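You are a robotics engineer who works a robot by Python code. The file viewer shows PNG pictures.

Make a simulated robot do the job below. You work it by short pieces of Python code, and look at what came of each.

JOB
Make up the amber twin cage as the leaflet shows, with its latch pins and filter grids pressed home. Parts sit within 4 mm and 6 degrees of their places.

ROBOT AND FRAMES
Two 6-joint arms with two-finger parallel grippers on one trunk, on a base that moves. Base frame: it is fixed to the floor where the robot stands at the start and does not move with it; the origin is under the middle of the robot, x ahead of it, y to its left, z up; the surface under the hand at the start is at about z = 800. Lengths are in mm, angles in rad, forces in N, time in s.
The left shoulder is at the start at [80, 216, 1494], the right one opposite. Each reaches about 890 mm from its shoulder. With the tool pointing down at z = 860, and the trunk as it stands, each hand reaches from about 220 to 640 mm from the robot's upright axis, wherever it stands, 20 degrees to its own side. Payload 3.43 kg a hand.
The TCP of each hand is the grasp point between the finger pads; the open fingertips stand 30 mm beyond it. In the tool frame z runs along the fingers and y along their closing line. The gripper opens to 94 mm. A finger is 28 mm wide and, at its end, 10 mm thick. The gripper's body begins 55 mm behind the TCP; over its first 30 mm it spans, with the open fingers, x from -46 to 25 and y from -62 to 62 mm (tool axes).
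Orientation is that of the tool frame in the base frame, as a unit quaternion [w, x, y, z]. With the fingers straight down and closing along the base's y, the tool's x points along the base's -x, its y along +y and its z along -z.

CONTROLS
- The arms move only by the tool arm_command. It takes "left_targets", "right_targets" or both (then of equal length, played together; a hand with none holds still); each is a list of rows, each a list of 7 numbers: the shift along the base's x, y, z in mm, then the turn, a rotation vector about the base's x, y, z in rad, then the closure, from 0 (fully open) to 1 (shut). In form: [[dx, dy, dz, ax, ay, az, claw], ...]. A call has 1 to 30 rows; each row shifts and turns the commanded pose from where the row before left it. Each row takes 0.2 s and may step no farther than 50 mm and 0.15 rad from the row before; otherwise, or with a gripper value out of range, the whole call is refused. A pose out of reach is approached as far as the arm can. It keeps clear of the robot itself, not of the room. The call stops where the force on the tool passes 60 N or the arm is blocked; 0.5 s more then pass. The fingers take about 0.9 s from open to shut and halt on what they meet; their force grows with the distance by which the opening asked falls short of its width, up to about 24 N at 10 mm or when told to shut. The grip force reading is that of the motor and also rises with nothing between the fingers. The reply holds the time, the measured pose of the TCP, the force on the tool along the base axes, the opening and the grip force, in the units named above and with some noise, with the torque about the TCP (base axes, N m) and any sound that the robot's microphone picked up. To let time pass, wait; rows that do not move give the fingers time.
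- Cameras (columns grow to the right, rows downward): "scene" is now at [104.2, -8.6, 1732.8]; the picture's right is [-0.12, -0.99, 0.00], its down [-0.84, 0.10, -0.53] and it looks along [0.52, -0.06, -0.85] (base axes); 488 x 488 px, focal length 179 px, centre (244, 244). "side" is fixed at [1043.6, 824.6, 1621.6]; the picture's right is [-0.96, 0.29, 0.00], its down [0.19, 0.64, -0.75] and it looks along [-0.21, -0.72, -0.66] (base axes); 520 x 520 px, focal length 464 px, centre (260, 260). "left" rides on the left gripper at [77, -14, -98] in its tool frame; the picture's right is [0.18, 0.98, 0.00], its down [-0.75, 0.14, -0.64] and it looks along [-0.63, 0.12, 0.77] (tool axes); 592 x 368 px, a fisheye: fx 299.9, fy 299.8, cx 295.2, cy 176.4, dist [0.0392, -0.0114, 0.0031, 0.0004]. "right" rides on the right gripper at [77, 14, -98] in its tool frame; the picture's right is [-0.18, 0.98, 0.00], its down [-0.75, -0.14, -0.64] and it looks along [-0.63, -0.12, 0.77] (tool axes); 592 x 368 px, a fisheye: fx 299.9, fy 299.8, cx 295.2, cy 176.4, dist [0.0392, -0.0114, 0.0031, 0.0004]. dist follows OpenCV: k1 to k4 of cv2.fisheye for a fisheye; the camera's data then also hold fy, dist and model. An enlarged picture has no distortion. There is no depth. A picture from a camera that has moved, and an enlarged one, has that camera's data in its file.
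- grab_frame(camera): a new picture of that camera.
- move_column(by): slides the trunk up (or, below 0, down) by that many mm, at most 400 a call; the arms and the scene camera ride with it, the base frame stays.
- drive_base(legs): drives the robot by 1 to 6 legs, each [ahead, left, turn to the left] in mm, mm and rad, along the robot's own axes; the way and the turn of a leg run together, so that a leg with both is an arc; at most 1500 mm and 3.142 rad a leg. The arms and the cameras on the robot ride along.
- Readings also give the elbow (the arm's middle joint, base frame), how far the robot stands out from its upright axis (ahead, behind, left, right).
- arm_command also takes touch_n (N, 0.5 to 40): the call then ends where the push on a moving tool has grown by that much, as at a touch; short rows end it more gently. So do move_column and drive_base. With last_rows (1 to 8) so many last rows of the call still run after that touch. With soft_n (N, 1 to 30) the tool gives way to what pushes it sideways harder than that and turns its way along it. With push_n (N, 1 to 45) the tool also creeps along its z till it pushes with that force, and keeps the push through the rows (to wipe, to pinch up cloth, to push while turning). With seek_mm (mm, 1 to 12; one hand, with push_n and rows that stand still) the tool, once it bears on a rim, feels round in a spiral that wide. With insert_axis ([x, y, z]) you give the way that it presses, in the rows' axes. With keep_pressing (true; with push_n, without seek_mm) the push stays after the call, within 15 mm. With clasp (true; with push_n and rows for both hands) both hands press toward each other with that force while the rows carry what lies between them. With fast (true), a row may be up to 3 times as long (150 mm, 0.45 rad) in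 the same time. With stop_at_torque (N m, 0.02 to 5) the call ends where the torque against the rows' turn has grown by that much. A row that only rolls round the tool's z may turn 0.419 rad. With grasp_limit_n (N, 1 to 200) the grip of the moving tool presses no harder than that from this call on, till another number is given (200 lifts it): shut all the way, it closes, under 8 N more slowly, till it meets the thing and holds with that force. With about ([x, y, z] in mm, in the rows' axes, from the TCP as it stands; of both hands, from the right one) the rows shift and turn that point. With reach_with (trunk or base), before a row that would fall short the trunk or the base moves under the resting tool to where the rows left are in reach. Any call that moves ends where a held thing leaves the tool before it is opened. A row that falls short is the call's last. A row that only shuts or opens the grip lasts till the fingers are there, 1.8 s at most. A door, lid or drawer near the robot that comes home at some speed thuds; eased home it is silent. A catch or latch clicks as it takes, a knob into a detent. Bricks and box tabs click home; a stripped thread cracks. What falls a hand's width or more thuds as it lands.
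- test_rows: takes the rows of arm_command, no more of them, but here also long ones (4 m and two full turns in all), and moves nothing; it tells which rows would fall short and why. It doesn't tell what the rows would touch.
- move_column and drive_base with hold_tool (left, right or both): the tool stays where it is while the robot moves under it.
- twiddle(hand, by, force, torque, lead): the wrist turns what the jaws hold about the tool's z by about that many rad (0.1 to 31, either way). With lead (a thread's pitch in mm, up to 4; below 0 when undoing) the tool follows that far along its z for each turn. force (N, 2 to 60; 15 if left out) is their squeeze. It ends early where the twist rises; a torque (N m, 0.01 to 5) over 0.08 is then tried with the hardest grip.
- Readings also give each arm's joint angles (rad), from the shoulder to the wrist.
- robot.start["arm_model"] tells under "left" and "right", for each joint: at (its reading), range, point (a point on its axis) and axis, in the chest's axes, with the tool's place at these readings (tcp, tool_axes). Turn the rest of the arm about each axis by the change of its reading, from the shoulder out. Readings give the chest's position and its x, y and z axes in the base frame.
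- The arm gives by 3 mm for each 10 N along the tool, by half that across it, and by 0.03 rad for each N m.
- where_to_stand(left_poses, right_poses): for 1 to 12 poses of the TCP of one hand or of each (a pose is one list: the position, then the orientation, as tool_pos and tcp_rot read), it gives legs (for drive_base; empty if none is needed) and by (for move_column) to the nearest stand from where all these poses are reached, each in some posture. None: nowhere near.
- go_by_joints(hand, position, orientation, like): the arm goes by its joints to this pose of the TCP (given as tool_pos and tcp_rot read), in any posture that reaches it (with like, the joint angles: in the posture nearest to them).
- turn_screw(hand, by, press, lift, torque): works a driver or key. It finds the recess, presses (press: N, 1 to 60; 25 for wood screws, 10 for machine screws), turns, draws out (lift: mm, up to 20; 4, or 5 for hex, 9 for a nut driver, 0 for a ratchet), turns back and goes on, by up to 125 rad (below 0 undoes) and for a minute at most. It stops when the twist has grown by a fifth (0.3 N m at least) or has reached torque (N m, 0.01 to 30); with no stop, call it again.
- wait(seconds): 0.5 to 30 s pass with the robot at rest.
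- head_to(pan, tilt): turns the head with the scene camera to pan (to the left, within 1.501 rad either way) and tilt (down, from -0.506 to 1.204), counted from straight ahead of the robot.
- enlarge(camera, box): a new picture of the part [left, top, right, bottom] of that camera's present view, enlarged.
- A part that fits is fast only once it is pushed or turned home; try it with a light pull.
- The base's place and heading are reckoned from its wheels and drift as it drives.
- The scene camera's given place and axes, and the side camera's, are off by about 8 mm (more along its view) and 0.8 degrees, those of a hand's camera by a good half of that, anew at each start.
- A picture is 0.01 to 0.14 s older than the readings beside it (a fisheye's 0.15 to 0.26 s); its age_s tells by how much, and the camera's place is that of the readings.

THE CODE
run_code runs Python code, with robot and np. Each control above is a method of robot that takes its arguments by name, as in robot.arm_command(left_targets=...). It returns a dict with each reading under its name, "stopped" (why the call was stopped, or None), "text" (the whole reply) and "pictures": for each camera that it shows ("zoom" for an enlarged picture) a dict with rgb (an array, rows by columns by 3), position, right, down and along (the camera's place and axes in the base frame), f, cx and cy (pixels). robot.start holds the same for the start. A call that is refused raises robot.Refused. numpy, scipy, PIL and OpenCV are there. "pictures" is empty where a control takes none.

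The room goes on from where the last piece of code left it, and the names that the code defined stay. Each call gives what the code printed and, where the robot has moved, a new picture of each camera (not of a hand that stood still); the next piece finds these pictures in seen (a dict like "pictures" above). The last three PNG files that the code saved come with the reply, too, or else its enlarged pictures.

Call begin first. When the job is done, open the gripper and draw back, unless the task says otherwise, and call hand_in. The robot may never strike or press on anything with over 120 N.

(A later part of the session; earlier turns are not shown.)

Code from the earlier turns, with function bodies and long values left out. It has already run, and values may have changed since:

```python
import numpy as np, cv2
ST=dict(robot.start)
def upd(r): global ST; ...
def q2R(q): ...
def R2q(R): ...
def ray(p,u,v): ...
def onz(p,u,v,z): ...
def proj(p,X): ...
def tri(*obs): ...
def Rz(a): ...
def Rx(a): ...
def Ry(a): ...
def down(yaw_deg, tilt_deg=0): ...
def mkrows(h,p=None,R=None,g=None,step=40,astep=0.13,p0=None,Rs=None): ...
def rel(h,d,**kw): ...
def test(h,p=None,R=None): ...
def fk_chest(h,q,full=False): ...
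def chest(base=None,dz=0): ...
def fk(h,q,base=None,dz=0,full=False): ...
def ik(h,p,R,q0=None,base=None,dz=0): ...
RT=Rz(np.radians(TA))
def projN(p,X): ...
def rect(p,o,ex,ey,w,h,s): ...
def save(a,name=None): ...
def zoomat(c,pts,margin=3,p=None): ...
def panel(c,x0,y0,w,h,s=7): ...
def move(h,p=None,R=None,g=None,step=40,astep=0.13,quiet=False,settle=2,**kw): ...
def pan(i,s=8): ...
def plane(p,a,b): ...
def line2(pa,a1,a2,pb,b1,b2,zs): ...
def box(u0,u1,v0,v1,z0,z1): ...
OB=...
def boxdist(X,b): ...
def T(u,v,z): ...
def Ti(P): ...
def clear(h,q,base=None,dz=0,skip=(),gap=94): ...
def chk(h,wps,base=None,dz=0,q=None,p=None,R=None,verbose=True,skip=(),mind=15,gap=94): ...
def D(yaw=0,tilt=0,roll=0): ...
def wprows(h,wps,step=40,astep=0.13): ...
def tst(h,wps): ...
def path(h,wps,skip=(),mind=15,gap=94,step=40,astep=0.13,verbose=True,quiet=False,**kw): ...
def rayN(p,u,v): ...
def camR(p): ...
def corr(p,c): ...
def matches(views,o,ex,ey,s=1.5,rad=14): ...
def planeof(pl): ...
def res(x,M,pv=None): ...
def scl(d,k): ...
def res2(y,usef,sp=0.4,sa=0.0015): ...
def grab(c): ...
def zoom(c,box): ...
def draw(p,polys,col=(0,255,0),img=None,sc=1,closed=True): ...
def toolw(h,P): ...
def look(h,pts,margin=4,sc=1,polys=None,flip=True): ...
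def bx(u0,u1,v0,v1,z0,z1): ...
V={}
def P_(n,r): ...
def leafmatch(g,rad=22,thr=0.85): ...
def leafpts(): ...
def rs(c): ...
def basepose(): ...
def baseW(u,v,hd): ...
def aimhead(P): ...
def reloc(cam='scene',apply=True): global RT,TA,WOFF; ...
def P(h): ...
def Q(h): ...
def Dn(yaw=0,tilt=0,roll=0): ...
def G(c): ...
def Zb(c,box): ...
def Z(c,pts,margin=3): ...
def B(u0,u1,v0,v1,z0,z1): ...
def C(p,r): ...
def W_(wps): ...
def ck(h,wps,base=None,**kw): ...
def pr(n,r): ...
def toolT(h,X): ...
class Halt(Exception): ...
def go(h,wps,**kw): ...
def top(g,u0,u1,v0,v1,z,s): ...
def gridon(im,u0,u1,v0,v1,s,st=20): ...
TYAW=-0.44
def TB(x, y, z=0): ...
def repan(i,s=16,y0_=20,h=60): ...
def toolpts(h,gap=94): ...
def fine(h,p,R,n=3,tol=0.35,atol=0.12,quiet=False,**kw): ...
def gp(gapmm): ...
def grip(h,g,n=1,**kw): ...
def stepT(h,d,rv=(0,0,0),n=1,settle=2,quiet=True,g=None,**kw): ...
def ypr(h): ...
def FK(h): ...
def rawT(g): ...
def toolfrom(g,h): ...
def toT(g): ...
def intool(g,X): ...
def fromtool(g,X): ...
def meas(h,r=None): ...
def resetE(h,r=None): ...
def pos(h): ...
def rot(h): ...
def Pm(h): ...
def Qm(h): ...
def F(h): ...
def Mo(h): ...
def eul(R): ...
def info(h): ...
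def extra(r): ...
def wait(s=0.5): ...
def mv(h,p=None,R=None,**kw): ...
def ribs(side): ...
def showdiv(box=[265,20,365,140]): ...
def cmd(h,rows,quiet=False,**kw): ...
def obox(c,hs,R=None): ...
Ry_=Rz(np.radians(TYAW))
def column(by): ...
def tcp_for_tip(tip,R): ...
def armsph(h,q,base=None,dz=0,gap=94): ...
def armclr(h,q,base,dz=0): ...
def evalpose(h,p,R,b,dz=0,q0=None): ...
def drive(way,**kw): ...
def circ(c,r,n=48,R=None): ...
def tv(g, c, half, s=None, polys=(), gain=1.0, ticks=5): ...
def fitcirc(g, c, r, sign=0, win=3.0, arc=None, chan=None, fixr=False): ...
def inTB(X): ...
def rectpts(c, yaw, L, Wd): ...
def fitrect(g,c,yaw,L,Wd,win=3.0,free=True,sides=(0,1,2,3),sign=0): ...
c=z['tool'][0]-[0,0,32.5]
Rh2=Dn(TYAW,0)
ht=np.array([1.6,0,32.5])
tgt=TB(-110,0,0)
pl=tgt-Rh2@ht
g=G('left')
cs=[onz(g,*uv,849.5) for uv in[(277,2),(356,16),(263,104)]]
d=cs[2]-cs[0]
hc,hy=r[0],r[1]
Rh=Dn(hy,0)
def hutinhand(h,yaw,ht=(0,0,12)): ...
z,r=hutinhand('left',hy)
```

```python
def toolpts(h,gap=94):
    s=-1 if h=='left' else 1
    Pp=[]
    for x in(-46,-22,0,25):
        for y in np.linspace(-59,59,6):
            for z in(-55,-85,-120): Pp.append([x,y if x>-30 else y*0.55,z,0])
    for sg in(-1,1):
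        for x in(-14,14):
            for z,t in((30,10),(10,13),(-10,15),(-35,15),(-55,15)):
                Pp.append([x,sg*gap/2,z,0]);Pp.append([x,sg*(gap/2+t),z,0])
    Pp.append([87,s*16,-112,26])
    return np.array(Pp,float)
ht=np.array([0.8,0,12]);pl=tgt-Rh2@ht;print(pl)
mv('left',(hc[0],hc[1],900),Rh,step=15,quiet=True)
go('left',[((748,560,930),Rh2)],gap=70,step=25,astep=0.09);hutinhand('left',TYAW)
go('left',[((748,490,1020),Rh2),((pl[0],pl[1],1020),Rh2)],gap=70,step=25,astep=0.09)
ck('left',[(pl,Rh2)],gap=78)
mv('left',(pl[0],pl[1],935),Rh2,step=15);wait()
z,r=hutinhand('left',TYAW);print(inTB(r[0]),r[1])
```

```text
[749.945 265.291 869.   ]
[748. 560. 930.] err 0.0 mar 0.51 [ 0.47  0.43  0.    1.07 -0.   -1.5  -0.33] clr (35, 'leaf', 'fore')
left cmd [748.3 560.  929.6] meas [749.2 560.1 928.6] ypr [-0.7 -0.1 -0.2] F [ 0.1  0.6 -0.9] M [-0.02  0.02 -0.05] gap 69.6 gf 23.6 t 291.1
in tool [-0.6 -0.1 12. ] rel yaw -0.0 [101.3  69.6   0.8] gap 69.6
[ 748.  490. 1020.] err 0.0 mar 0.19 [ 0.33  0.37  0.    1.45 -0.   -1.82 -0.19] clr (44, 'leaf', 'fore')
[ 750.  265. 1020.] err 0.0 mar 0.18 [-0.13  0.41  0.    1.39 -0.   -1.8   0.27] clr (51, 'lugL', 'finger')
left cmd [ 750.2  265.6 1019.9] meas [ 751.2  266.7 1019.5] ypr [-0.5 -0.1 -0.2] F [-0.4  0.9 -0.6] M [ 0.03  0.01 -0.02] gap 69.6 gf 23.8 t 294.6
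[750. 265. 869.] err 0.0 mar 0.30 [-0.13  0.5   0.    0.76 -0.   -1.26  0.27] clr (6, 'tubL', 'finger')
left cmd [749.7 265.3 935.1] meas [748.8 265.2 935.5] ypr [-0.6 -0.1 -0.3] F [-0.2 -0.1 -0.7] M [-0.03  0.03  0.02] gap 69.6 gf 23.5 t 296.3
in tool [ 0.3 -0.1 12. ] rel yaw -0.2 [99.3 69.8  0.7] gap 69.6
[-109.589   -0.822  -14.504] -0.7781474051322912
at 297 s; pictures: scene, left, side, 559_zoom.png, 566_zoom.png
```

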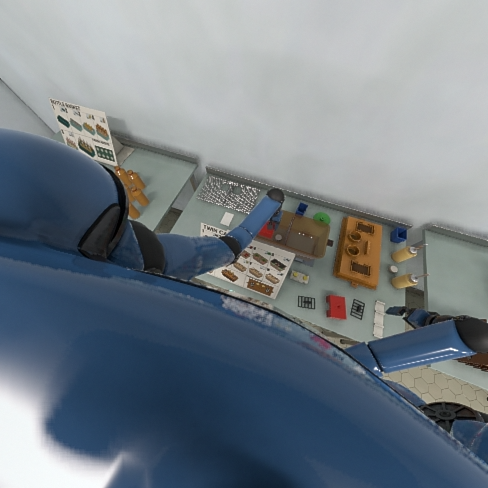

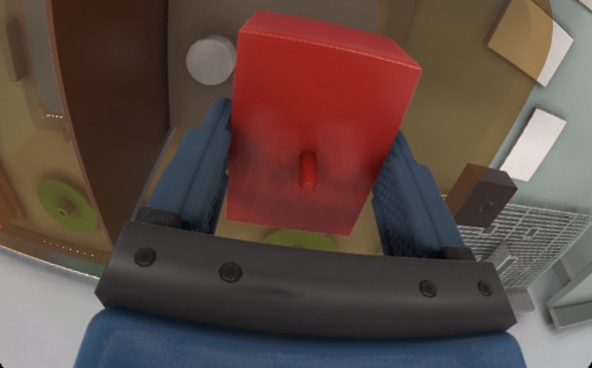

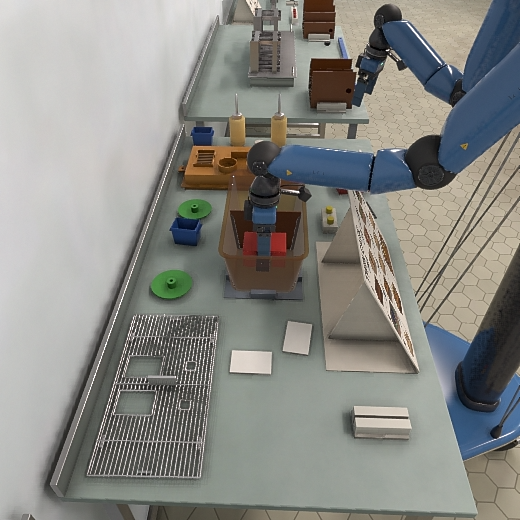

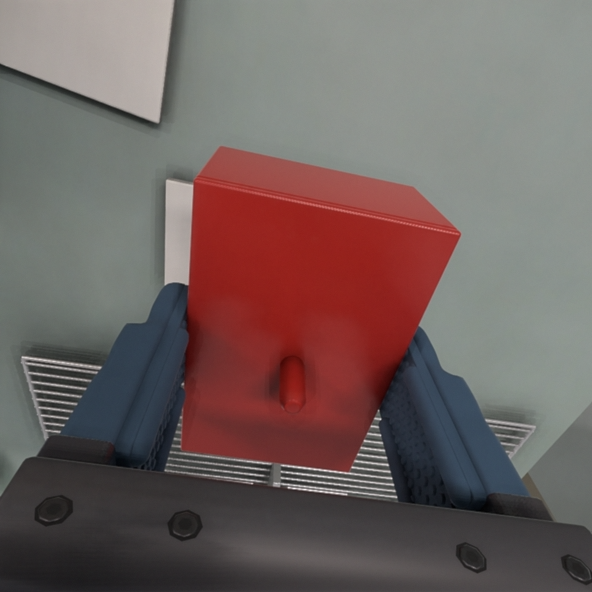

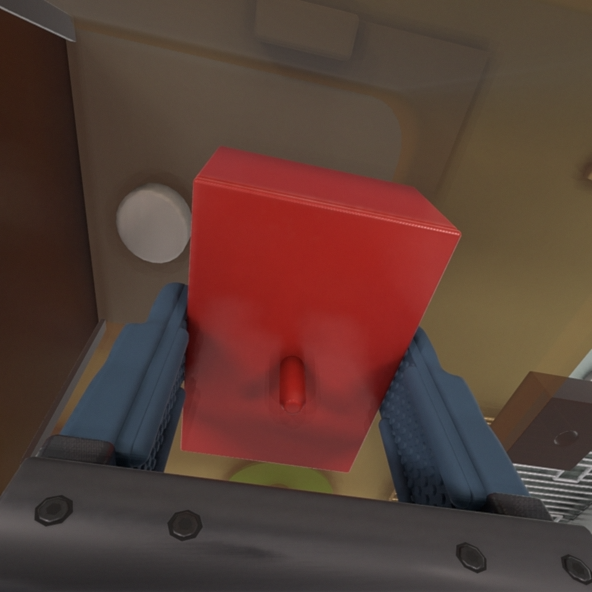

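```python
pl=tgt-Rh2@np.array([0.5,0,12])
r=mv('left',pl+[0,0,10],Rh2,step=6,touch_n=3)
if r['stopped']: raise Halt()
r=mv('left',pl-[0,0,4],Rh2,step=2,touch_n=2.5)
if P('left')[2]>873: raise Halt()
grip('left',gp(77))
r=mv('left',pl+[0,0,40],Rh2,step=6,touch_n=4);mv('left',pl+[0,0,95],Rh2,step=20);wait()
z=Z('left',C(tgt,70));r=fitrect(z,tgt,TYAW,100,69.8,free=False);print(inTB(r[0]),r[1:]);V['hL']=z
save(draw(z,[rectpts(*r[:4]),circ(r[0],4.3),circ(r[0]+[0,0,22],2.5)],sc=1.0))
```

```text
left cmd [749.9 265.5 879.5] meas [750.5 266.1 881. ] ypr [-0.6 -0.  -0.3] F [-0.2 -0.6 -0.6] M [-0.01 -0.04 -0.04] gap 69.6 gf 23.5 t 299.6
STOPPED: touch row 8/10
left cmd [749.7 265.3 868.5] meas [751.9 265.2 868.5] ypr [-0.6  0.1  0.3] F [-0.4  0.6  0.6] M [-0.04 -0.01  0.03] gap 69.6 gf 24.1 t 301.8
left cmd [749.7 265.3 868.5] meas [750.1 266.4 868.6] ypr [-0.6  0.   0.3] F [-0.4  0.1  0.8] M [-0.01  0.01  0.  ] gap 76.6 gf 0.0 t 302.8
left cmd [750.  264.8 908.9] meas [751.1 263.4 908.8] ypr [-0.6  0.   0.3] F [-0.1 -0.1  0. ] M [-0.01 -0.   -0.01] gap 76.6 gf 0.1 t 305.2
left cmd [749.7 265.5 964.3] meas [749.9 266.  965. ] ypr [-0.6  0.   0.2] F [-0.1 -0.1  0.1] M [0.   0.02 0.03] gap 76.6 gf 0.0 t 306.3
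[-110.273    1.809  -81.7  ] (np.float64(-0.7453035791871386), np.float64(100.0), np.float64(69.8), 0.860655737704918)
at 307 s; pictures: scene, left, side, v034.png
```

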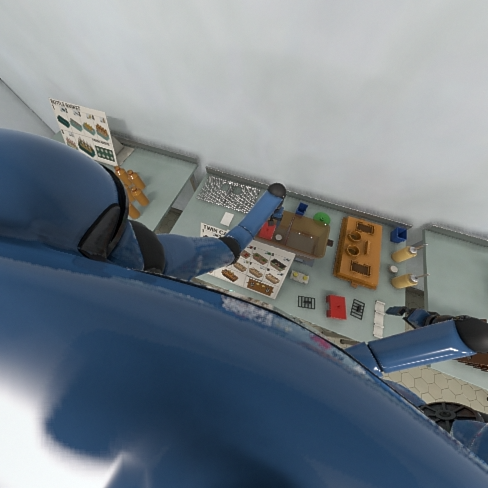

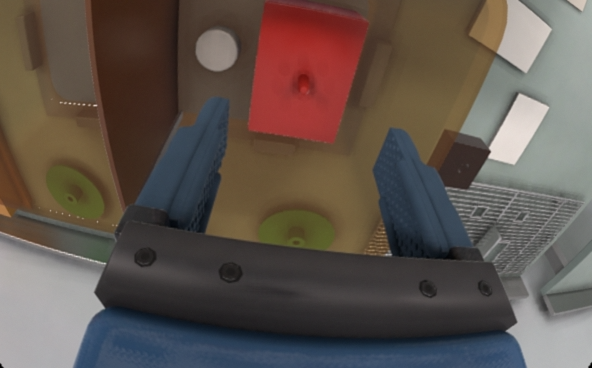

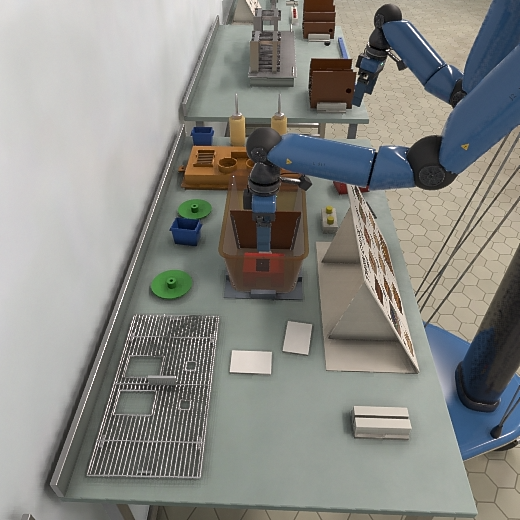

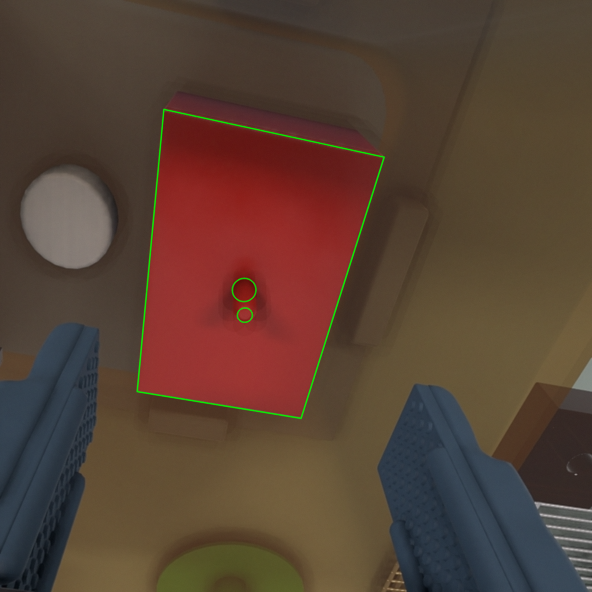

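```python
go('left',[((750,265,1000),Rh2),((750,275,1005),Dn(90,0))],gap=77);wait()
z=Z('left',B(690,810,220,375,857,939));r=fitrect(z,tgt,TYAW,100,69.8,free=False);print(inTB(r[0]),r[1:])
c,r_,q_=fitcirc(z,TB(-203.2,0,0),3.4,win=2);print(inTB(c),r_,q_)
save(draw(z,[rectpts(*r[:4]),circ(TB(-203.2,0,0),3.4)],sc=1.0))
go('left',[((748,480,1020),Dn(60,0)),((620,680,1020),Dn(40,0)),((400,720,1030),Dn(50,10)),((230,680,1040),Dn(75,10))],gap=77)
```

```text
[ 750.  265. 1000.] err 0.0 mar 0.27 [-0.13  0.41  0.    1.33 -0.   -1.74  0.27] clr (23, 'tubL', 'finger')
[ 750.  275. 1005.] err 0.0 mar 0.25 [-0.11  0.4   0.    1.36 -0.   -1.76  1.83] clr (35, 'tubL', 'finger')
left cmd [ 749.9  275.  1005.5] meas [ 749.6  275.1 1007. ] ypr [90.2 -0.1  0.2] F [-0.   0.3 -0.2] M [ 0.01 -0.03 -0.03] gap 76.6 gf 0.1 t 310.1
[-112.499    0.844  -81.7  ] (np.float64(-0.6151523029898198), np.float64(100.0), np.float64(69.8), 0.8852459016393442)
[-203.845    0.918    0.   ] 3.4354421634613472 0.855072463768116
[ 748.  480. 1020.] err 0.0 mar 0.19 [ 0.31  0.37  0.    1.45 -0.   -1.82  0.89] clr (39, 'tubL', 'finger')
[ 620.  680. 1020.] err 0.0 mar 0.14 [ 0.82  0.26  0.    1.61 -0.   -1.87  0.02] clr (52, 'leaf', 'cam')
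[ 400.  720. 1030.] err 0.0 mar 0.13 [ 1.37 -0.1   0.    2.07  0.06 -1.8  -0.33] clr (79, 'leaf', 'cam')
[ 230.  680. 1040.] err 12.6 mar 0.00 [ 1.87 -0.26  0.    2.25  0.05 -1.83 -0.39] clr (177, 'leaf', 'finger')
NOT RUN
Traceback (most recent call last):
  File "code70", line 6, in <module>
    go('left',[((748,480,1020),Dn(60,0)),((620,680,1020),Dn(40,0)),((400,720,1030),Dn(50,10)),((230,680,1040),Dn(75,10))],gap=77)
    ~~^^^^^^^^^^^^^^^^^^^^^^^^^^^^^^^^^^^^^^^^^^^^^^^^^^^^^^^^^^^^^^^^^^^^^^^^^^^^^^^^^^^^^^^^^^^^^^^^^^^^^^^^^^^^^^^^^^^^^^^^^^^
  File "code35", line 4, in go
    if not path(h,W_(wps),**kw): raise Halt('go')
                                 ^^^^^^^^^^^^^^^^
Halt: go
at 311 s; pictures: scene, left, side, v035.png
```

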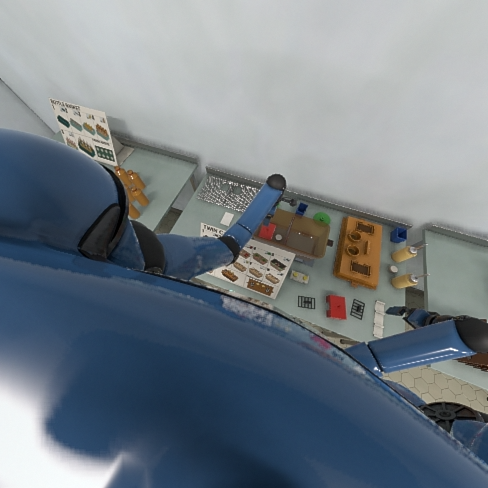

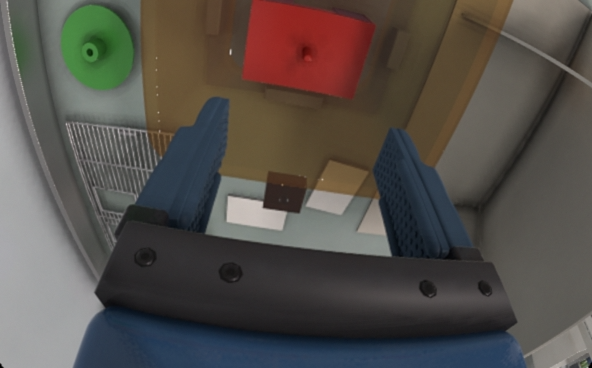

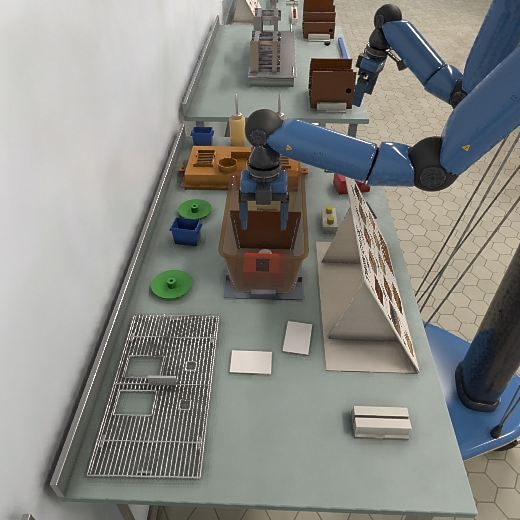

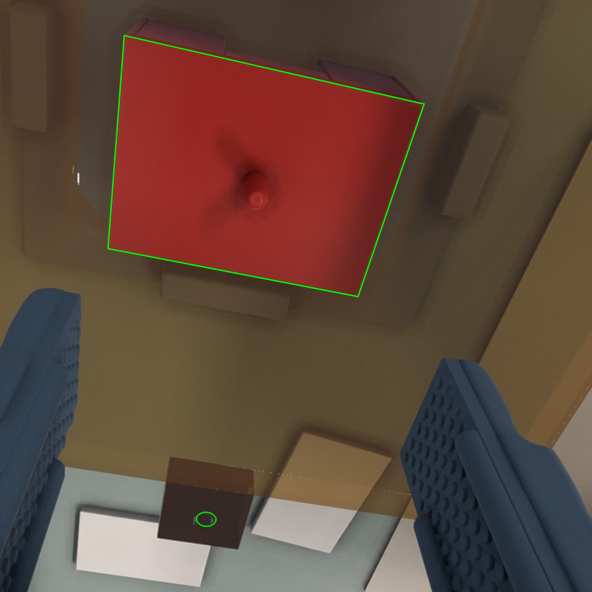

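```python
go('left',[((748,480,1020),Dn(60,0)),((620,680,1020),Dn(40,0)),((400,720,1030),Dn(50,10)),((270,700,1040),Dn(75,10))],gap=77,verbose=False)
OB['hutLin']=obox(TB(-110,0,-105),(50,35,25),Ry_);OB['pegL']=obox(TB(-110,0,-70),(5,5,12))
def stands(h,targets,us=(170,),vs=range(-200,300,50),hds=range(-40,45,10),dzs=(0,),top=6,q0=None):
    out=[]
    sgn=1 if h=='left' else -1
    for u in us:
      for v in vs:
        for hd in hds:
          for dz in dzs:
            sh=np.array([u,v,0])+Rz(np.radians(hd))@[79.6,sgn*215.7,0];sh[2]=ST['chest position'][2]+dz
            if any(np.linalg.norm(np.array(p)-205*R[:,2]-sh)>682 for p,R in targets): continue
            sc=1e9;inf=[]
            for p,R in targets:
                w=np.array(p)-205*R[:,2]-sh;j1=np.arctan2(w[1],w[0])-np.radians(hd);yw=np.radians(eul(R)[0]-hd)-j1;yw=(yw+np.pi)%(2*np.pi)-np.pi
                q,e,m=ik(h,T(*p),RT@R,np.array([sgn*j1,0.4,0,1.0,0,-1.4,sgn*yw]),baseW(u,v,hd),dz)
                S,lab=armsph(h,q,baseW(u,v,hd),dz);S=S[:30];X=Ti(S[:,:3]);c=min(float((boxdist(X,b)-S[:,3]).min()) for b in OB.values())
                sc=min(sc,-e*10 if e>1 else min(m*150,c));inf.append('%.2f/%.0f'%(m,c))
                if sc<0: break
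            out.append((round(sc),u,v,hd,dz,inf))
    out.sort(key=lambda x:-x[0])
    for o in out[:top]: print(o)
    return out
tg=[(tcp_for_tip((778,-422,808),Dn(90,-25)),Dn(90,-25)),(tcp_for_tip(TB(40,0,-123),Dn(-90,-25)),Dn(-90,-25)),((748,60,1000),Dn(-90,-25)),((778,-380,1000),Dn(90,-25)),((481,-163,861),Dn(11,0)),((748,45,869),Dn(0,0)),((748,45,1020),Dn(0,0))]
o=stands('right',tg,vs=range(-100,150,50),hds=range(-10,45,10),dzs=(0,-40,-80))
```

```text
left cmd [ 269.8  700.3 1039.8] meas [ 269.3  701.1 1039.1] ypr [75.  -9.9 -0.1] F [-0.  -0.2  0.7] M [ 0.    0.   -0.03] gap 76.6 gf 0.0 t 315.7
(32, 170, -100, 30, 0, ['0.77/66', '0.45/55', '0.49/189', '0.31/176', '0.65/159', '0.73/109', '0.21/164'])
(25, 170, -100, 20, -40, ['0.73/64', '0.41/55', '0.44/180', '0.20/161', '0.50/159', '0.66/108', '0.17/162'])
(25, 170, -50, 30, 0, ['0.69/66', '0.71/55', '0.43/178', '0.36/185', '0.59/159', '0.67/108', '0.17/151'])
(23, 170, -100, 40, 0, ['0.87/66', '0.80/55', '0.44/182', '0.33/181', '0.55/159', '0.65/107', '0.16/156'])
(21, 170, 0, 10, -40, ['0.49/66', '0.55/55', '0.37/170', '0.32/179', '0.50/159', '0.65/103', '0.14/141'])
(21, 170, 0, 30, 0, ['0.53/66', '0.86/55', '0.37/163', '0.42/189', '0.59/159', '0.63/98', '0.14/136'])
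at 316 s; pictures: scene, left, side
```

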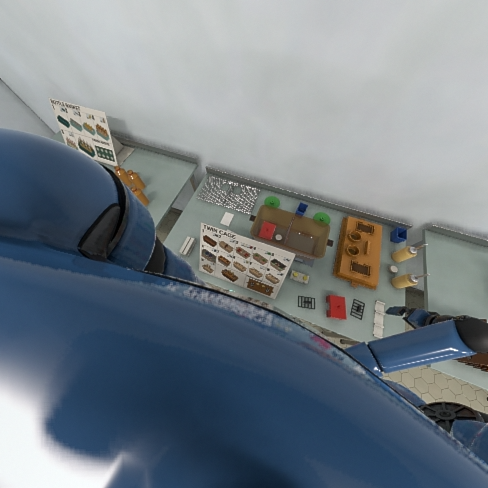

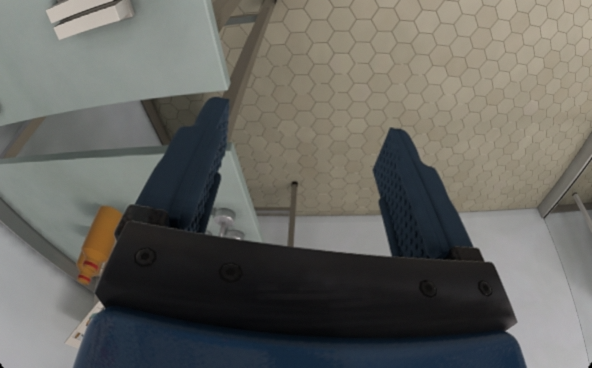

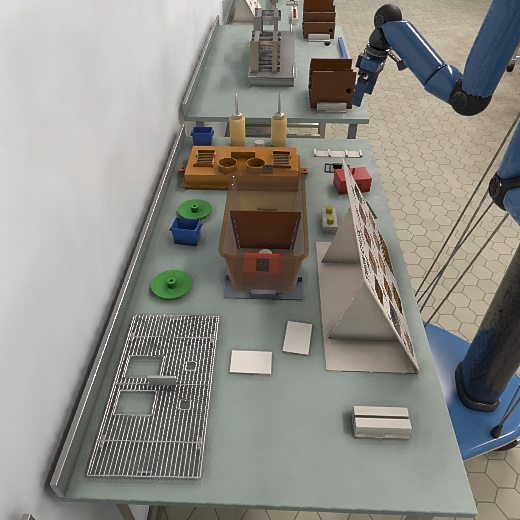

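```python
b=basepose();drive([(b[0],b[1],30),(168,-50,30)]);z=reloc()
go('right',[((740,-330,1040),Dn(-60,5))]);wait()
V['q1']=G('right');V['q1z']=Z('right',B(670,900,-480,-345,800,930))
```

```text
legs [[0.0, 0.0, 0.67], [-121.27, -218.41, 0.0]] clear (89, 'tubR', 'finger', 'right')
stopped: None base [173.6 -46.3  32.1]
reloc n 120 shift [-0.6  4.7] deg 1.00 res 0.05
base [167.9 -45.6  31.1]
[ 740. -330. 1040.] err 0.0 mar 0.10 [ 0.85  0.16  0.    1.81 -0.06 -1.9   0.72] clr (50, 'bot2', 'finger')
right cmd [ 740.  -331.5 1040.6] meas [ 740.  -332.9 1041.2] ypr [-60.2  -5.2   0.2] F [-0.6 -0.3  0.2] M [-0.02 -0.01  0.02] gap 93.9 gf 0.1 t 324.3
at 325 s; pictures: scene, right, left, side, 599_zoom.png, 606_zoom.png
```

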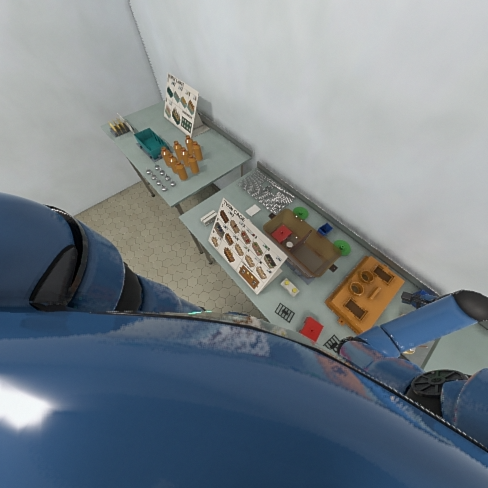

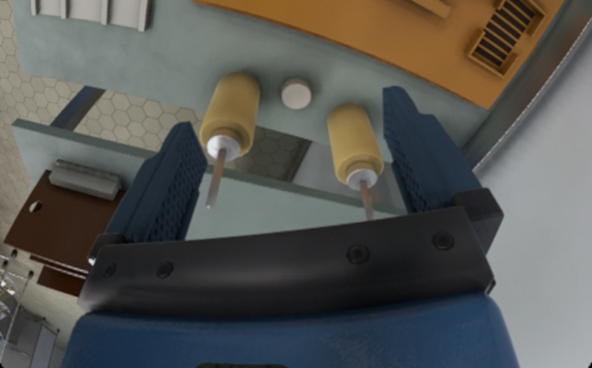

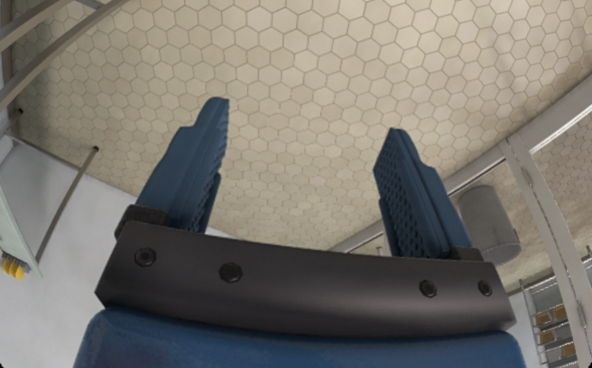

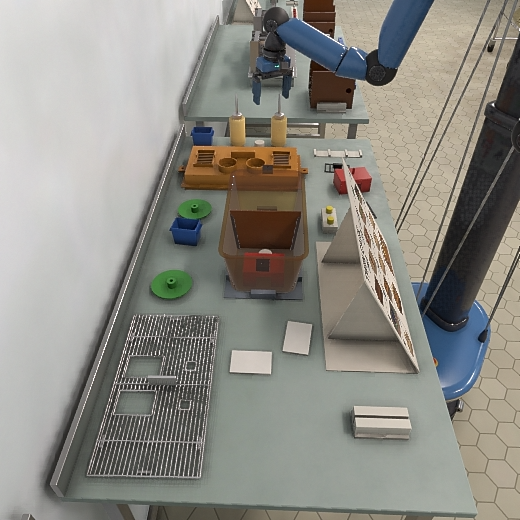

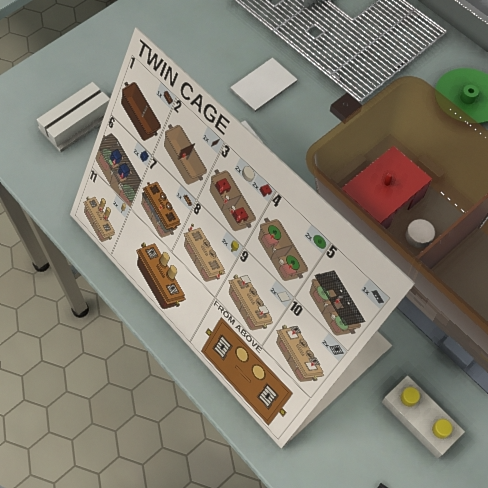

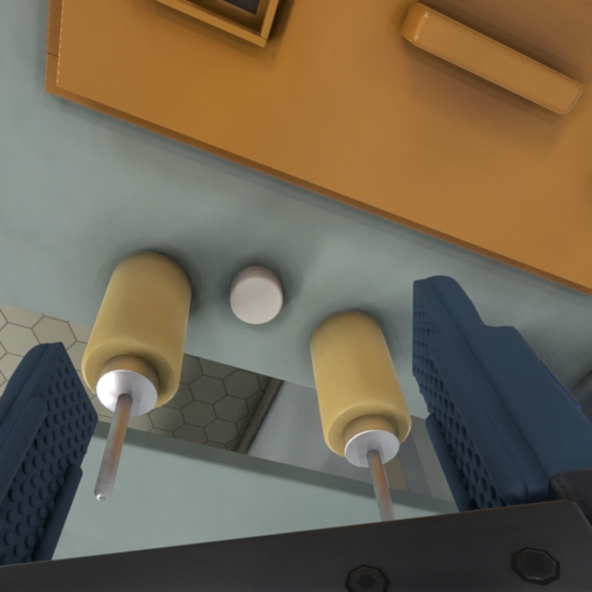

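```python
grip('right',gp(52))
go('right',[((770,-330,1040),Dn(15,0)),((780,-350,1020),Dn(90,-15))],gap=52);wait()
V['q2']=G('right');V['q2z']=Z('right',B(680,890,-475,-345,800,920))
```

```text
right cmd [ 740.  -331.5 1040.6] meas [ 741.3 -332.8 1041.2] ypr [-60.1  -5.2   0.2] F [0.2 0.1 0.3] M [-0.02  0.02 -0.01] gap 52.1 gf 0.1 t 325.7
[ 770. -330. 1040.] err 0.0 mar 0.08 [ 0.85  0.27  0.    1.66 -0.   -1.93 -0.58] clr (53, 'bot2', 'finger')
[ 780. -350. 1020.] err 0.0 mar 0.08 [ 0.77  0.26  0.    1.59 -0.26 -1.78 -1.87] clr (44, 'bot1', 'finger')
right cmd [ 780.7 -350.2 1019.4] meas [ 782.  -350.6 1018.3] ypr [90.1 15.1  0.3] F [-0.2  0.2  0.5] M [-0.03 -0.02 -0.04] gap 52.1 gf 0.0 t 330.6
at 331 s; pictures: scene, right, side, 616_zoom.png
```

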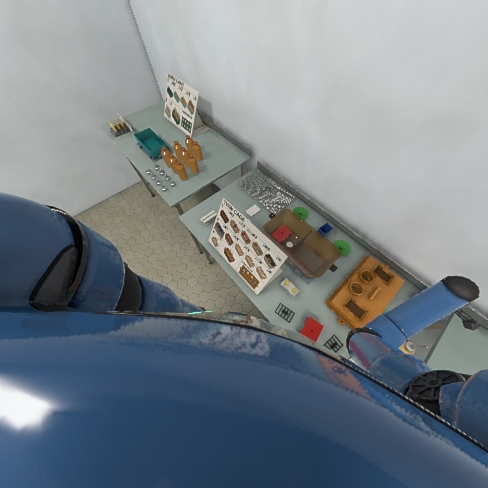

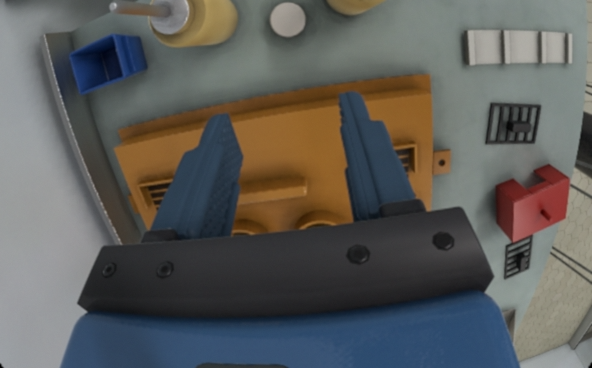

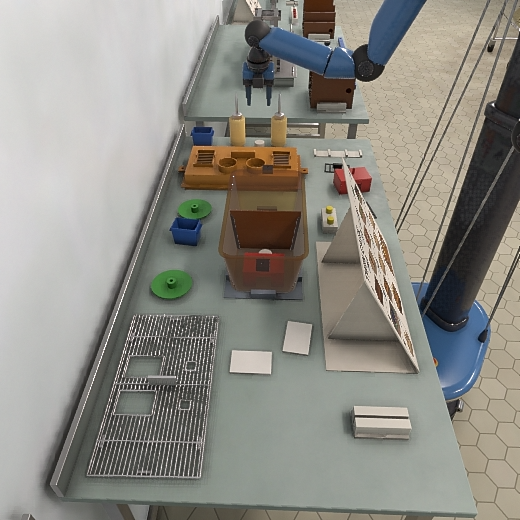

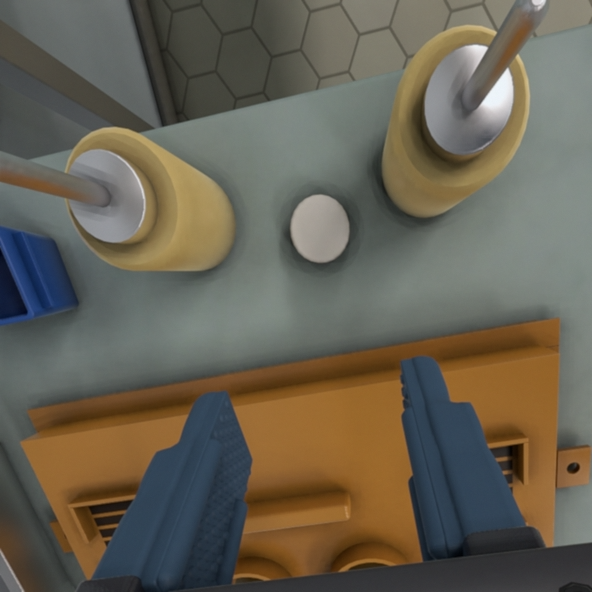

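```python
a,b=V['q1z'],V['q2z']
c2=pr('cap2',tri((a,127,393),(b,469,99)));c1=pr('cap1',tri((a,372,448),(b,107,196)));t2=pr('tip2',tri((a,102,496),(b,536,4)))
pk2=pr('puck',tri((a,256,300),(b,321,229)));print(fitcirc(b,(pk2[0],pk2[1],819),17.6))
pr('lid top corner',tri((a,57,86),(b,559,351)));pr('lid flange corner',tri((a,46,92),(b,560,319)))
print(fitcirc(b,c2,16),fitcirc(b,c1,16))
def botpolys(c,H=115,r=26): return [circ((c[0],c[1],803),r),circ((c[0],c[1],801+H),r),circ((c[0],c[1],c[2]),16),[(c[0],c[1],c[2]),(c[0],c[1],994)]]
save(np.hstack([draw(a,botpolys(c1)+botpolys(c2),sc=1.2),draw(b,botpolys(c1)+botpolys(c2),sc=1.2)]))
```

```text
cap2 [ 713.2 -446.3  914.5] [0.5, 0.5]
cap1 [ 860.9 -443.   914.8] [0.2, 0.2]
tip2 [ 713.3 -444.8  986.6] [0.8, 0.8]
puck [ 781.2 -422.9  818.8] [0.3, 0.3]
(array([ 782.194, -422.505,  819.   ]), np.float64(17.800113201258227), 0.9888888888888889)
lid top corner [ 652.4 -332.8  847.4] [0.6, 0.6]
lid flange corner [ 640.6 -346.   816.9] [0.5, 0.5]
(array([ 713.929, -445.315,  914.458]), np.float64(16.18816267125913), 0.926829268292683) (array([ 861.672, -442.517,  914.823]), np.float64(16.419462857157157), 0.8674698795180723)
at 331 s; pictures: v036.png
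```

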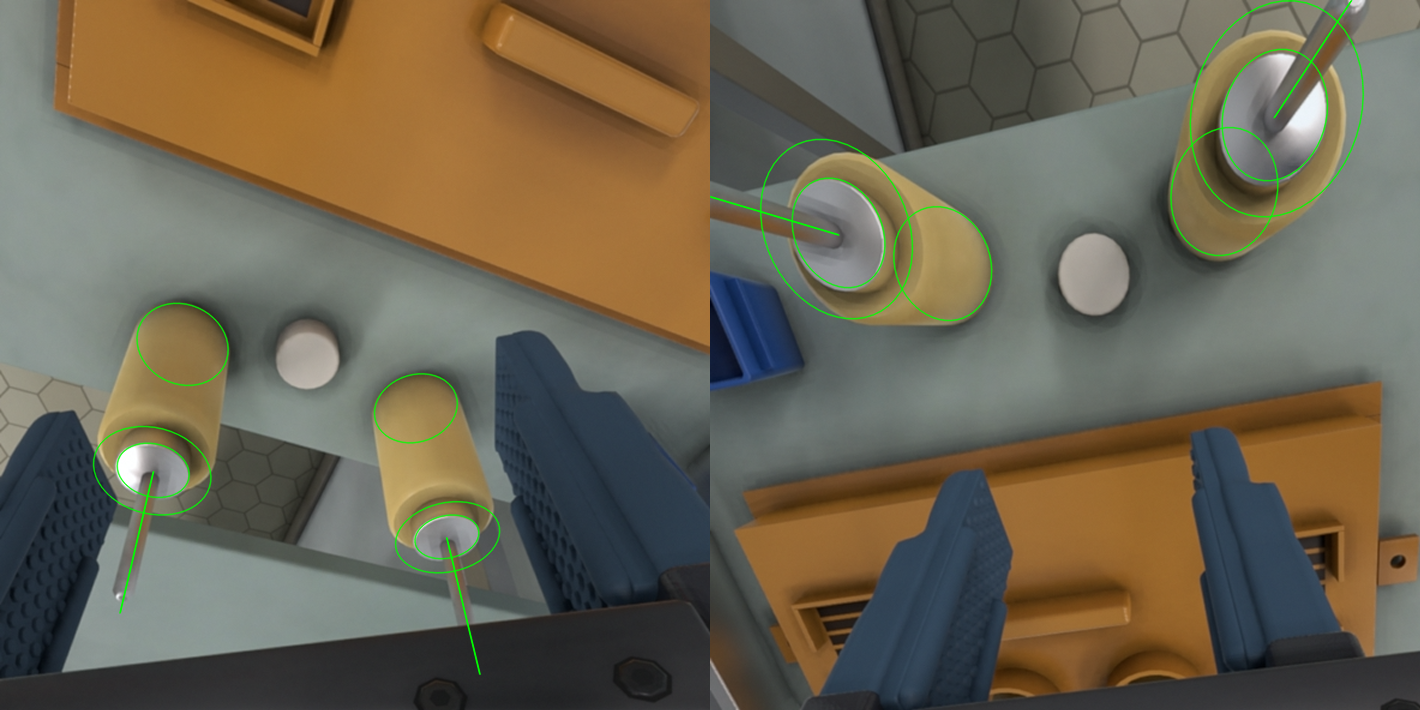

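```python
def boxdist(X,b):
    if isinstance(b[0],str):
        _,c,r,z0,z1=b;Y=np.c_[np.linalg.norm(X[:,:2]-np.array(c[:2]),axis=1)-r,np.abs(X[:,2]-(z0+z1)/2)-(z1-z0)/2]
    else:
        c,hs,R=b; Y=np.abs((X-c)@R)-hs
    return np.linalg.norm(np.maximum(Y,0),axis=1)+np.minimum(Y.max(axis=1),0)
def toolpts(h,gap=94):
    s=-1 if h=='left' else 1
    Pp=[]
    for x in(-46,-34,-24,-12,0,12,25):
        for y in np.linspace(-59,59,11):
            for z in(-55,-70,-85,-100,-120): Pp.append([x,y if x>-30 else y*0.55,z,0])
    for sg in(-1,1):
        for x in(-14,0,14):
            for z,t in((30,10),(20,11),(10,13),(0,15),(-10,15),(-22,15),(-35,15),(-45,15),(-53,15)):
                Pp.append([x,sg*gap/2,z,0]);Pp.append([x,sg*(gap/2+t),z,0])
    Pp.append([87,s*16,-112,24]);Pp.append([60,s*11,-125,12])
    return np.array(Pp,float)
BOT={1:np.array([861.3,-442.7]),2:np.array([713.6,-445.7])}
for k,c in BOT.items():
    OB['bot%d'%k]=('c',c,26,800,902);OB['neck%d'%k]=('c',c,16.5,900,920);OB['noz%d'%k]=('c',c,4,900,990)
OB['lid']=box(650,1005,-334,-146,800,848);OB['lidfl']=box(638,1018,-347,-133,800,818);OB['lidtop']=box(665,990,-268,-155,800,870)
def toolclr(h,p,R,gap,skip=('table',)):
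    tp=toolpts(h,gap);X=np.array(p)+tp[:,:3]@R.T;out=[]
    for n,b in OB.items():
        if n in skip: continue
        d=boxdist(X,b)-tp[:,3];i=d.argmin();out.append((round(float(d[i]),1),n,tp[i,:3].round().tolist()))
    return sorted(out)[:2]
pk2=np.array([781.8,-422.7,819])
for tl in(-15,-20,-25):
    for yw in(70,80,90,100,110):
        R=Dn(yw,tl);print(tl,yw,toolclr('right',tcp_for_tip((781.8,-422.7,808.5),R),R,46))
```

```text
-15 70 [(-3.4, 'bot1', [12.0, -59.0, -55.0]), (6.8, 'neck1', [12.0, -59.0, -70.0])]
-15 80 [(-2.9, 'bot1', [25.0, -59.0, -55.0]), (6.6, 'bot2', [25.0, 59.0, -55.0])]
-15 90 [(-3.2, 'bot2', [25.0, 59.0, -55.0]), (1.2, 'bot1', [25.0, -59.0, -55.0])]
-15 100 [(-4.9, 'bot2', [25.0, 59.0, -55.0]), (1.0, 'neck2', [25.0, 59.0, -70.0])]
-15 110 [(-8.3, 'bot2', [12.0, 59.0, -55.0]), (-3.5, 'neck2', [25.0, 59.0, -70.0])]
-20 70 [(-3.3, 'bot1', [25.0, -59.0, -55.0]), (6.2, 'neck1', [25.0, -59.0, -70.0])]
-20 80 [(-0.5, 'bot1', [25.0, -59.0, -55.0]), (9.5, 'neck1', [25.0, -59.0, -55.0])]
-20 90 [(4.0, 'bot2', [25.0, 59.0, -55.0]), (6.8, 'bot1', [25.0, -59.0, -55.0])]
-20 100 [(-5.1, 'bot2', [25.0, 59.0, -55.0]), (5.0, 'neck2', [25.0, 59.0, -55.0])]
-20 110 [(-5.3, 'bot2', [12.0, 59.0, -55.0]), (-0.7, 'neck2', [25.0, 59.0, -70.0])]
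-25 70 [(-2.9, 'bot1', [25.0, -59.0, -55.0]), (7.6, 'neck1', [25.0, -59.0, -55.0])]
-25 80 [(3.8, 'bot1', [25.0, -59.0, -55.0]), (11.2, 'bot2', [14.0, 33.0, 30.0])]
-25 90 [(10.7, 'bot2', [14.0, 33.0, 30.0]), (13.1, 'bot1', [25.0, -59.0, -55.0])]
-25 100 [(1.0, 'bot2', [25.0, 59.0, -55.0]), (11.2, 'neck2', [25.0, 59.0, -55.0])]
-25 110 [(-5.9, 'bot2', [25.0, 59.0, -55.0]), (4.0, 'neck2', [25.0, 59.0, -55.0])]
at 331 s; pictures: none, as the robot has not moved
```

```python
Rq=Dn(88,-25);pk=tcp_for_tip((781.8,-422.7,808.8),Rq);print(pk)
grip('right',gp(46))
go('right',[((781,-360,950),Rq),(pk-45*Rq[:,2],Rq)],gap=46,step=20,mind=12);wait()
z=Z('right',C(pk2,32));c,r_,q_=fitcirc(z,pk2,17.6);print(c,r_,q_,'rel',c-z['tool'][0],pk2-P('right'));V['p2']=z
```

```text
[ 782.242 -410.029  835.989]
right cmd [ 780.7 -350.2 1019.4] meas [ 781.8 -351.  1018.3] ypr [90.  15.1  0.2] F [ 0.5 -0.6 -0.1] M [-0.01 -0.    0.  ] gap 46.2 gf 0.2 t 332.1
[ 781. -360.  950.] err 0.0 mar 0.31 [ 0.72  0.25  0.    1.35 -0.43 -1.53 -1.72] clr (52, 'bot2', 'finger')
[ 783. -391.  877.] err 0.0 mar 0.56 [ 0.79  0.33  0.    0.99 -0.45 -1.25 -1.66] clr (21, 'bot2', 'finger')
right cmd [ 783.1 -391.5  876.4] meas [ 783.8 -393.1  875.2] ypr [88.  24.9 -0.2] F [0.3 0.5 0.4] M [ 0.   -0.01  0.01] gap 46.2 gf 0.0 t 334.3
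[ 781.602 -423.33   819.   ] 17.68714984048645 1.0 rel [ -2.226 -30.327 -56.19 ] [ -1.322 -31.152 -57.375]
at 335 s; pictures: scene, right, side, 625_zoom.png
```

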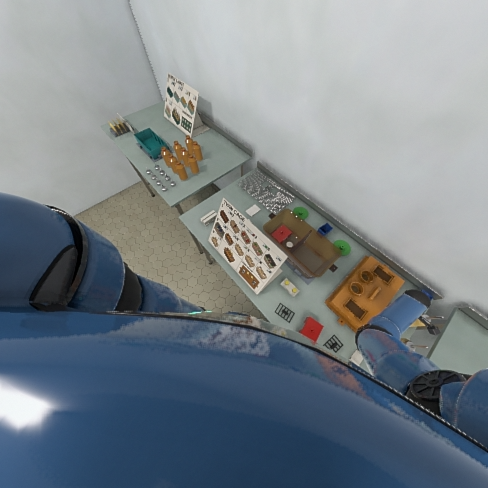

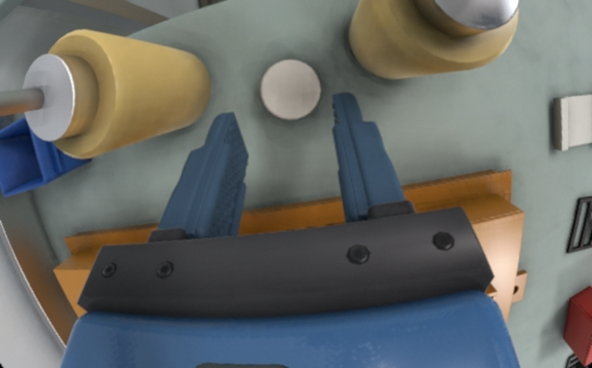

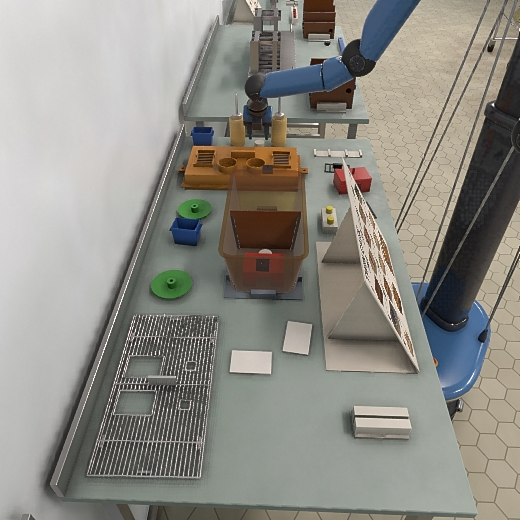

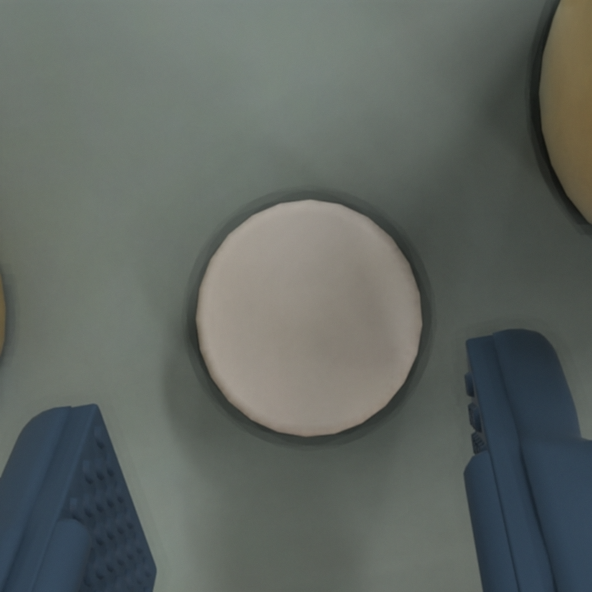

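```python
pk=tcp_for_tip((781.4,-422.6,808.8),Rq)
r=mv('right',pk,Rq,step=6,touch_n=2.5)
if r['stopped']: raise Halt()
grip('right',gp(38));grip('right',1.0,2)
pt=(np.array([781.5,-422.8,819])-pk)@Rq
mv('right',pk-10*Rq[:,2],Rq,step=4)
def puckinhand(h):
    z=Zb(h,[200,40,380,220]);c2,r_,q_=fitcirc(z,fromtool(z,pt),17.6,fixr=True,win=2.5);print('puck in tool',intool(z,c2).round(1),q_,ST[h+'_finger_gap']);return z,c2
print(pt);wait(0.5);puckinhand('right');wait(3);z,c=puckinhand('right');save(draw(z,[circ(c,17.6),circ(c-[0,0,18],17.6)]))
```

```text
right cmd [ 781.4 -409.9  835.6] meas [ 780.1 -409.9  834.6] ypr [88.  24.8 -0.2] F [ 0.8 -0.7  0.1] M [ 0.02 -0.    0.01] gap 46.2 gf 0.1 t 337.2
right cmd [ 781.4 -409.9  835.6] meas [ 781.9 -409.3  835.1] ypr [88.1 25.1 -0. ] F [0.2 0.2 0.3] M [-0.01 -0.01 -0.03] gap 37.9 gf 0.1 t 337.7
right cmd [ 781.4 -409.9  835.6] meas [ 781.7 -409.3  834.9] ypr [88. 25.  0.] F [-0.7 -0.2  0.4] M [-0.   -0.05  0.01] gap 33.6 gf 23.9 t 338.5
right cmd [ 781.7 -405.9  845.2] meas [ 780.7 -406.3  845.5] ypr [88.  25.1 -0. ] F [ 0.8 -1.   0. ] M [0.02 0.02 0.01] gap 33.6 gf 24.3 t 339.6
[ 4.489 -0.107 20.839]
puck in tool [ 5.6  0.3 21.4] 0.8352941176470589 33.6
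puck in tool [ 5.6  0.3 21.4] 0.8333333333333334 33.6
at 343 s; pictures: scene, right, side, v037.png
```

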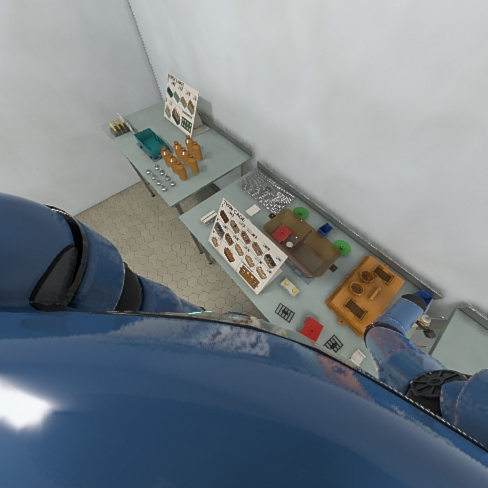

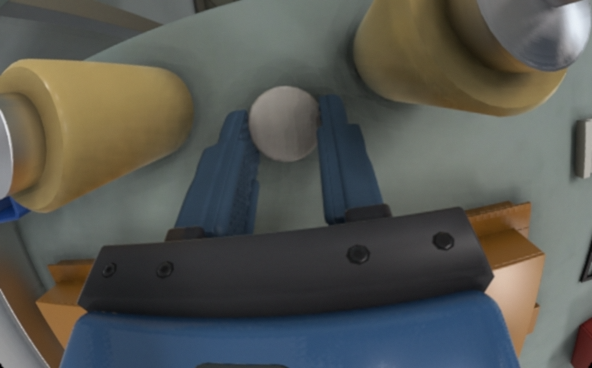

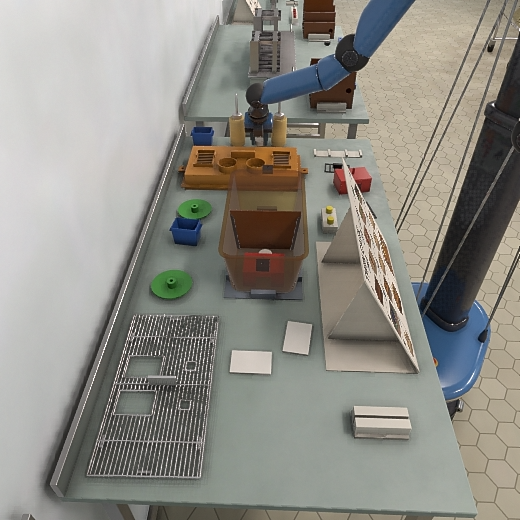

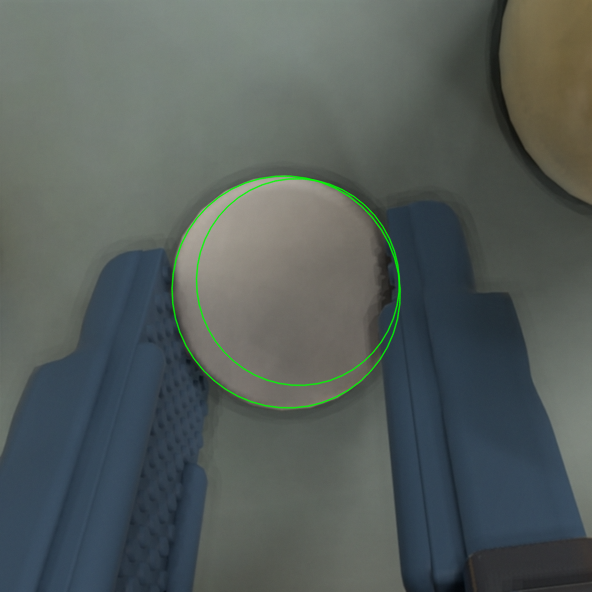

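```python
pt=np.array([5.2,0.1,21.2]);Rq2=Dn(-90,-25);tgt=TB(40,0,0);tgt[2]=808.5+18;pl=tgt-Rq2@pt;print(pl)
go('right',[(pk-60*Rq[:,2],Rq),((780,-330,935),Rq),((750,-230,935),Dn(60,-10)),((730,-200,935),Dn(0,0)),((740,-180,935),Dn(-85,-15))],gap=34,step=25,astep=0.1,mind=10,skip=('table',))
go('right',[((748,-120,1000),Rq2),((748,70,1000),Rq2)],gap=34,step=25,astep=0.1);puckinhand('right')
ck('right',[(pl+[0,-5,60],Rq2),(pl,Rq2)],gap=46,skip=('table',))
wait();z=Zb('right',[130,0,470,230]);save(draw(z,[circ(tgt,17.6),circ(TB(-40,0,-112),17.6),[TB(-2,-90,-7.4),TB(-2,90,-7.4),TB(2,90,-7.4),TB(2,-90,-7.4)],[TB(2,-74,-130),TB(2,74,-130)]],sc=1.5))
```

```text
[747.893 101.629 843.516]
[ 783. -385.  890.] err 0.0 mar 0.70 [ 0.77  0.31  0.    1.07 -0.44 -1.31 -1.67] clr (22, 'bot2', 'finger')
[ 780. -330.  935.] err 0.0 mar 0.49 [ 0.65  0.24  0.    1.32 -0.44 -1.52 -1.64] clr (40, 'lid', 'finger')
[ 750. -230.  935.] err 0.0 mar 0.30 [ 0.55  0.18  0.    1.45 -0.15 -1.71 -1.08] clr (32, 'lidtop', 'finger')
[ 730. -200.  935.] err 0.0 mar 0.29 [ 0.56  0.07  0.    1.59 -0.   -1.66 -0.02] clr (33, 'lidtop', 'finger')
[ 740. -180.  935.] err 0.0 mar 0.29 [ 0.64  0.12  0.    1.51  0.26 -1.68  1.4 ] clr (32, 'lidtop', 'finger')
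right cmd [ 739.9 -180.2  935.1] meas [ 739.6 -180.6  935.5] ypr [-85.   15.1   0.2] F [-0.3  0.6  0.1] M [-0.01 -0.01 -0.04] gap 33.6 gf 24.2 t 351.7
[ 748. -120. 1000.] err 0.0 mar 0.22 [ 0.57  0.12  0.    1.67  0.45 -1.79  1.63] clr (53, 'lugR', 'finger')
[ 748.   70. 1000.] err 0.0 mar 0.25 [ 0.12  0.23  0.    1.53  0.4  -1.58  2.02] clr (28, 'lugR', 'finger')
right cmd [ 747.4   69.9 1000.3] meas [ 745.5   69.6 1001.2] ypr [-89.8  25.2  -0.1] F [-0.6  0.2  0.3] M [0.02 0.02 0.02] gap 33.6 gf 23.8 t 354.8
puck in tool [ 5.5 -0.3 21.4] 0.6987951807228916 33.6
[748.  97. 904.] err 0.0 mar 0.53 [ 0.07  0.29  0.    1.14  0.41 -1.25  1.94] clr (31, 'divd', 'finger')
[748. 102. 844.] err 0.0 mar 0.75 [ 0.06  0.39  0.    0.79  0.46 -1.01  1.84] clr (25, 'tubB', 'body')
at 355 s; pictures: scene, right, side, v038.png
```

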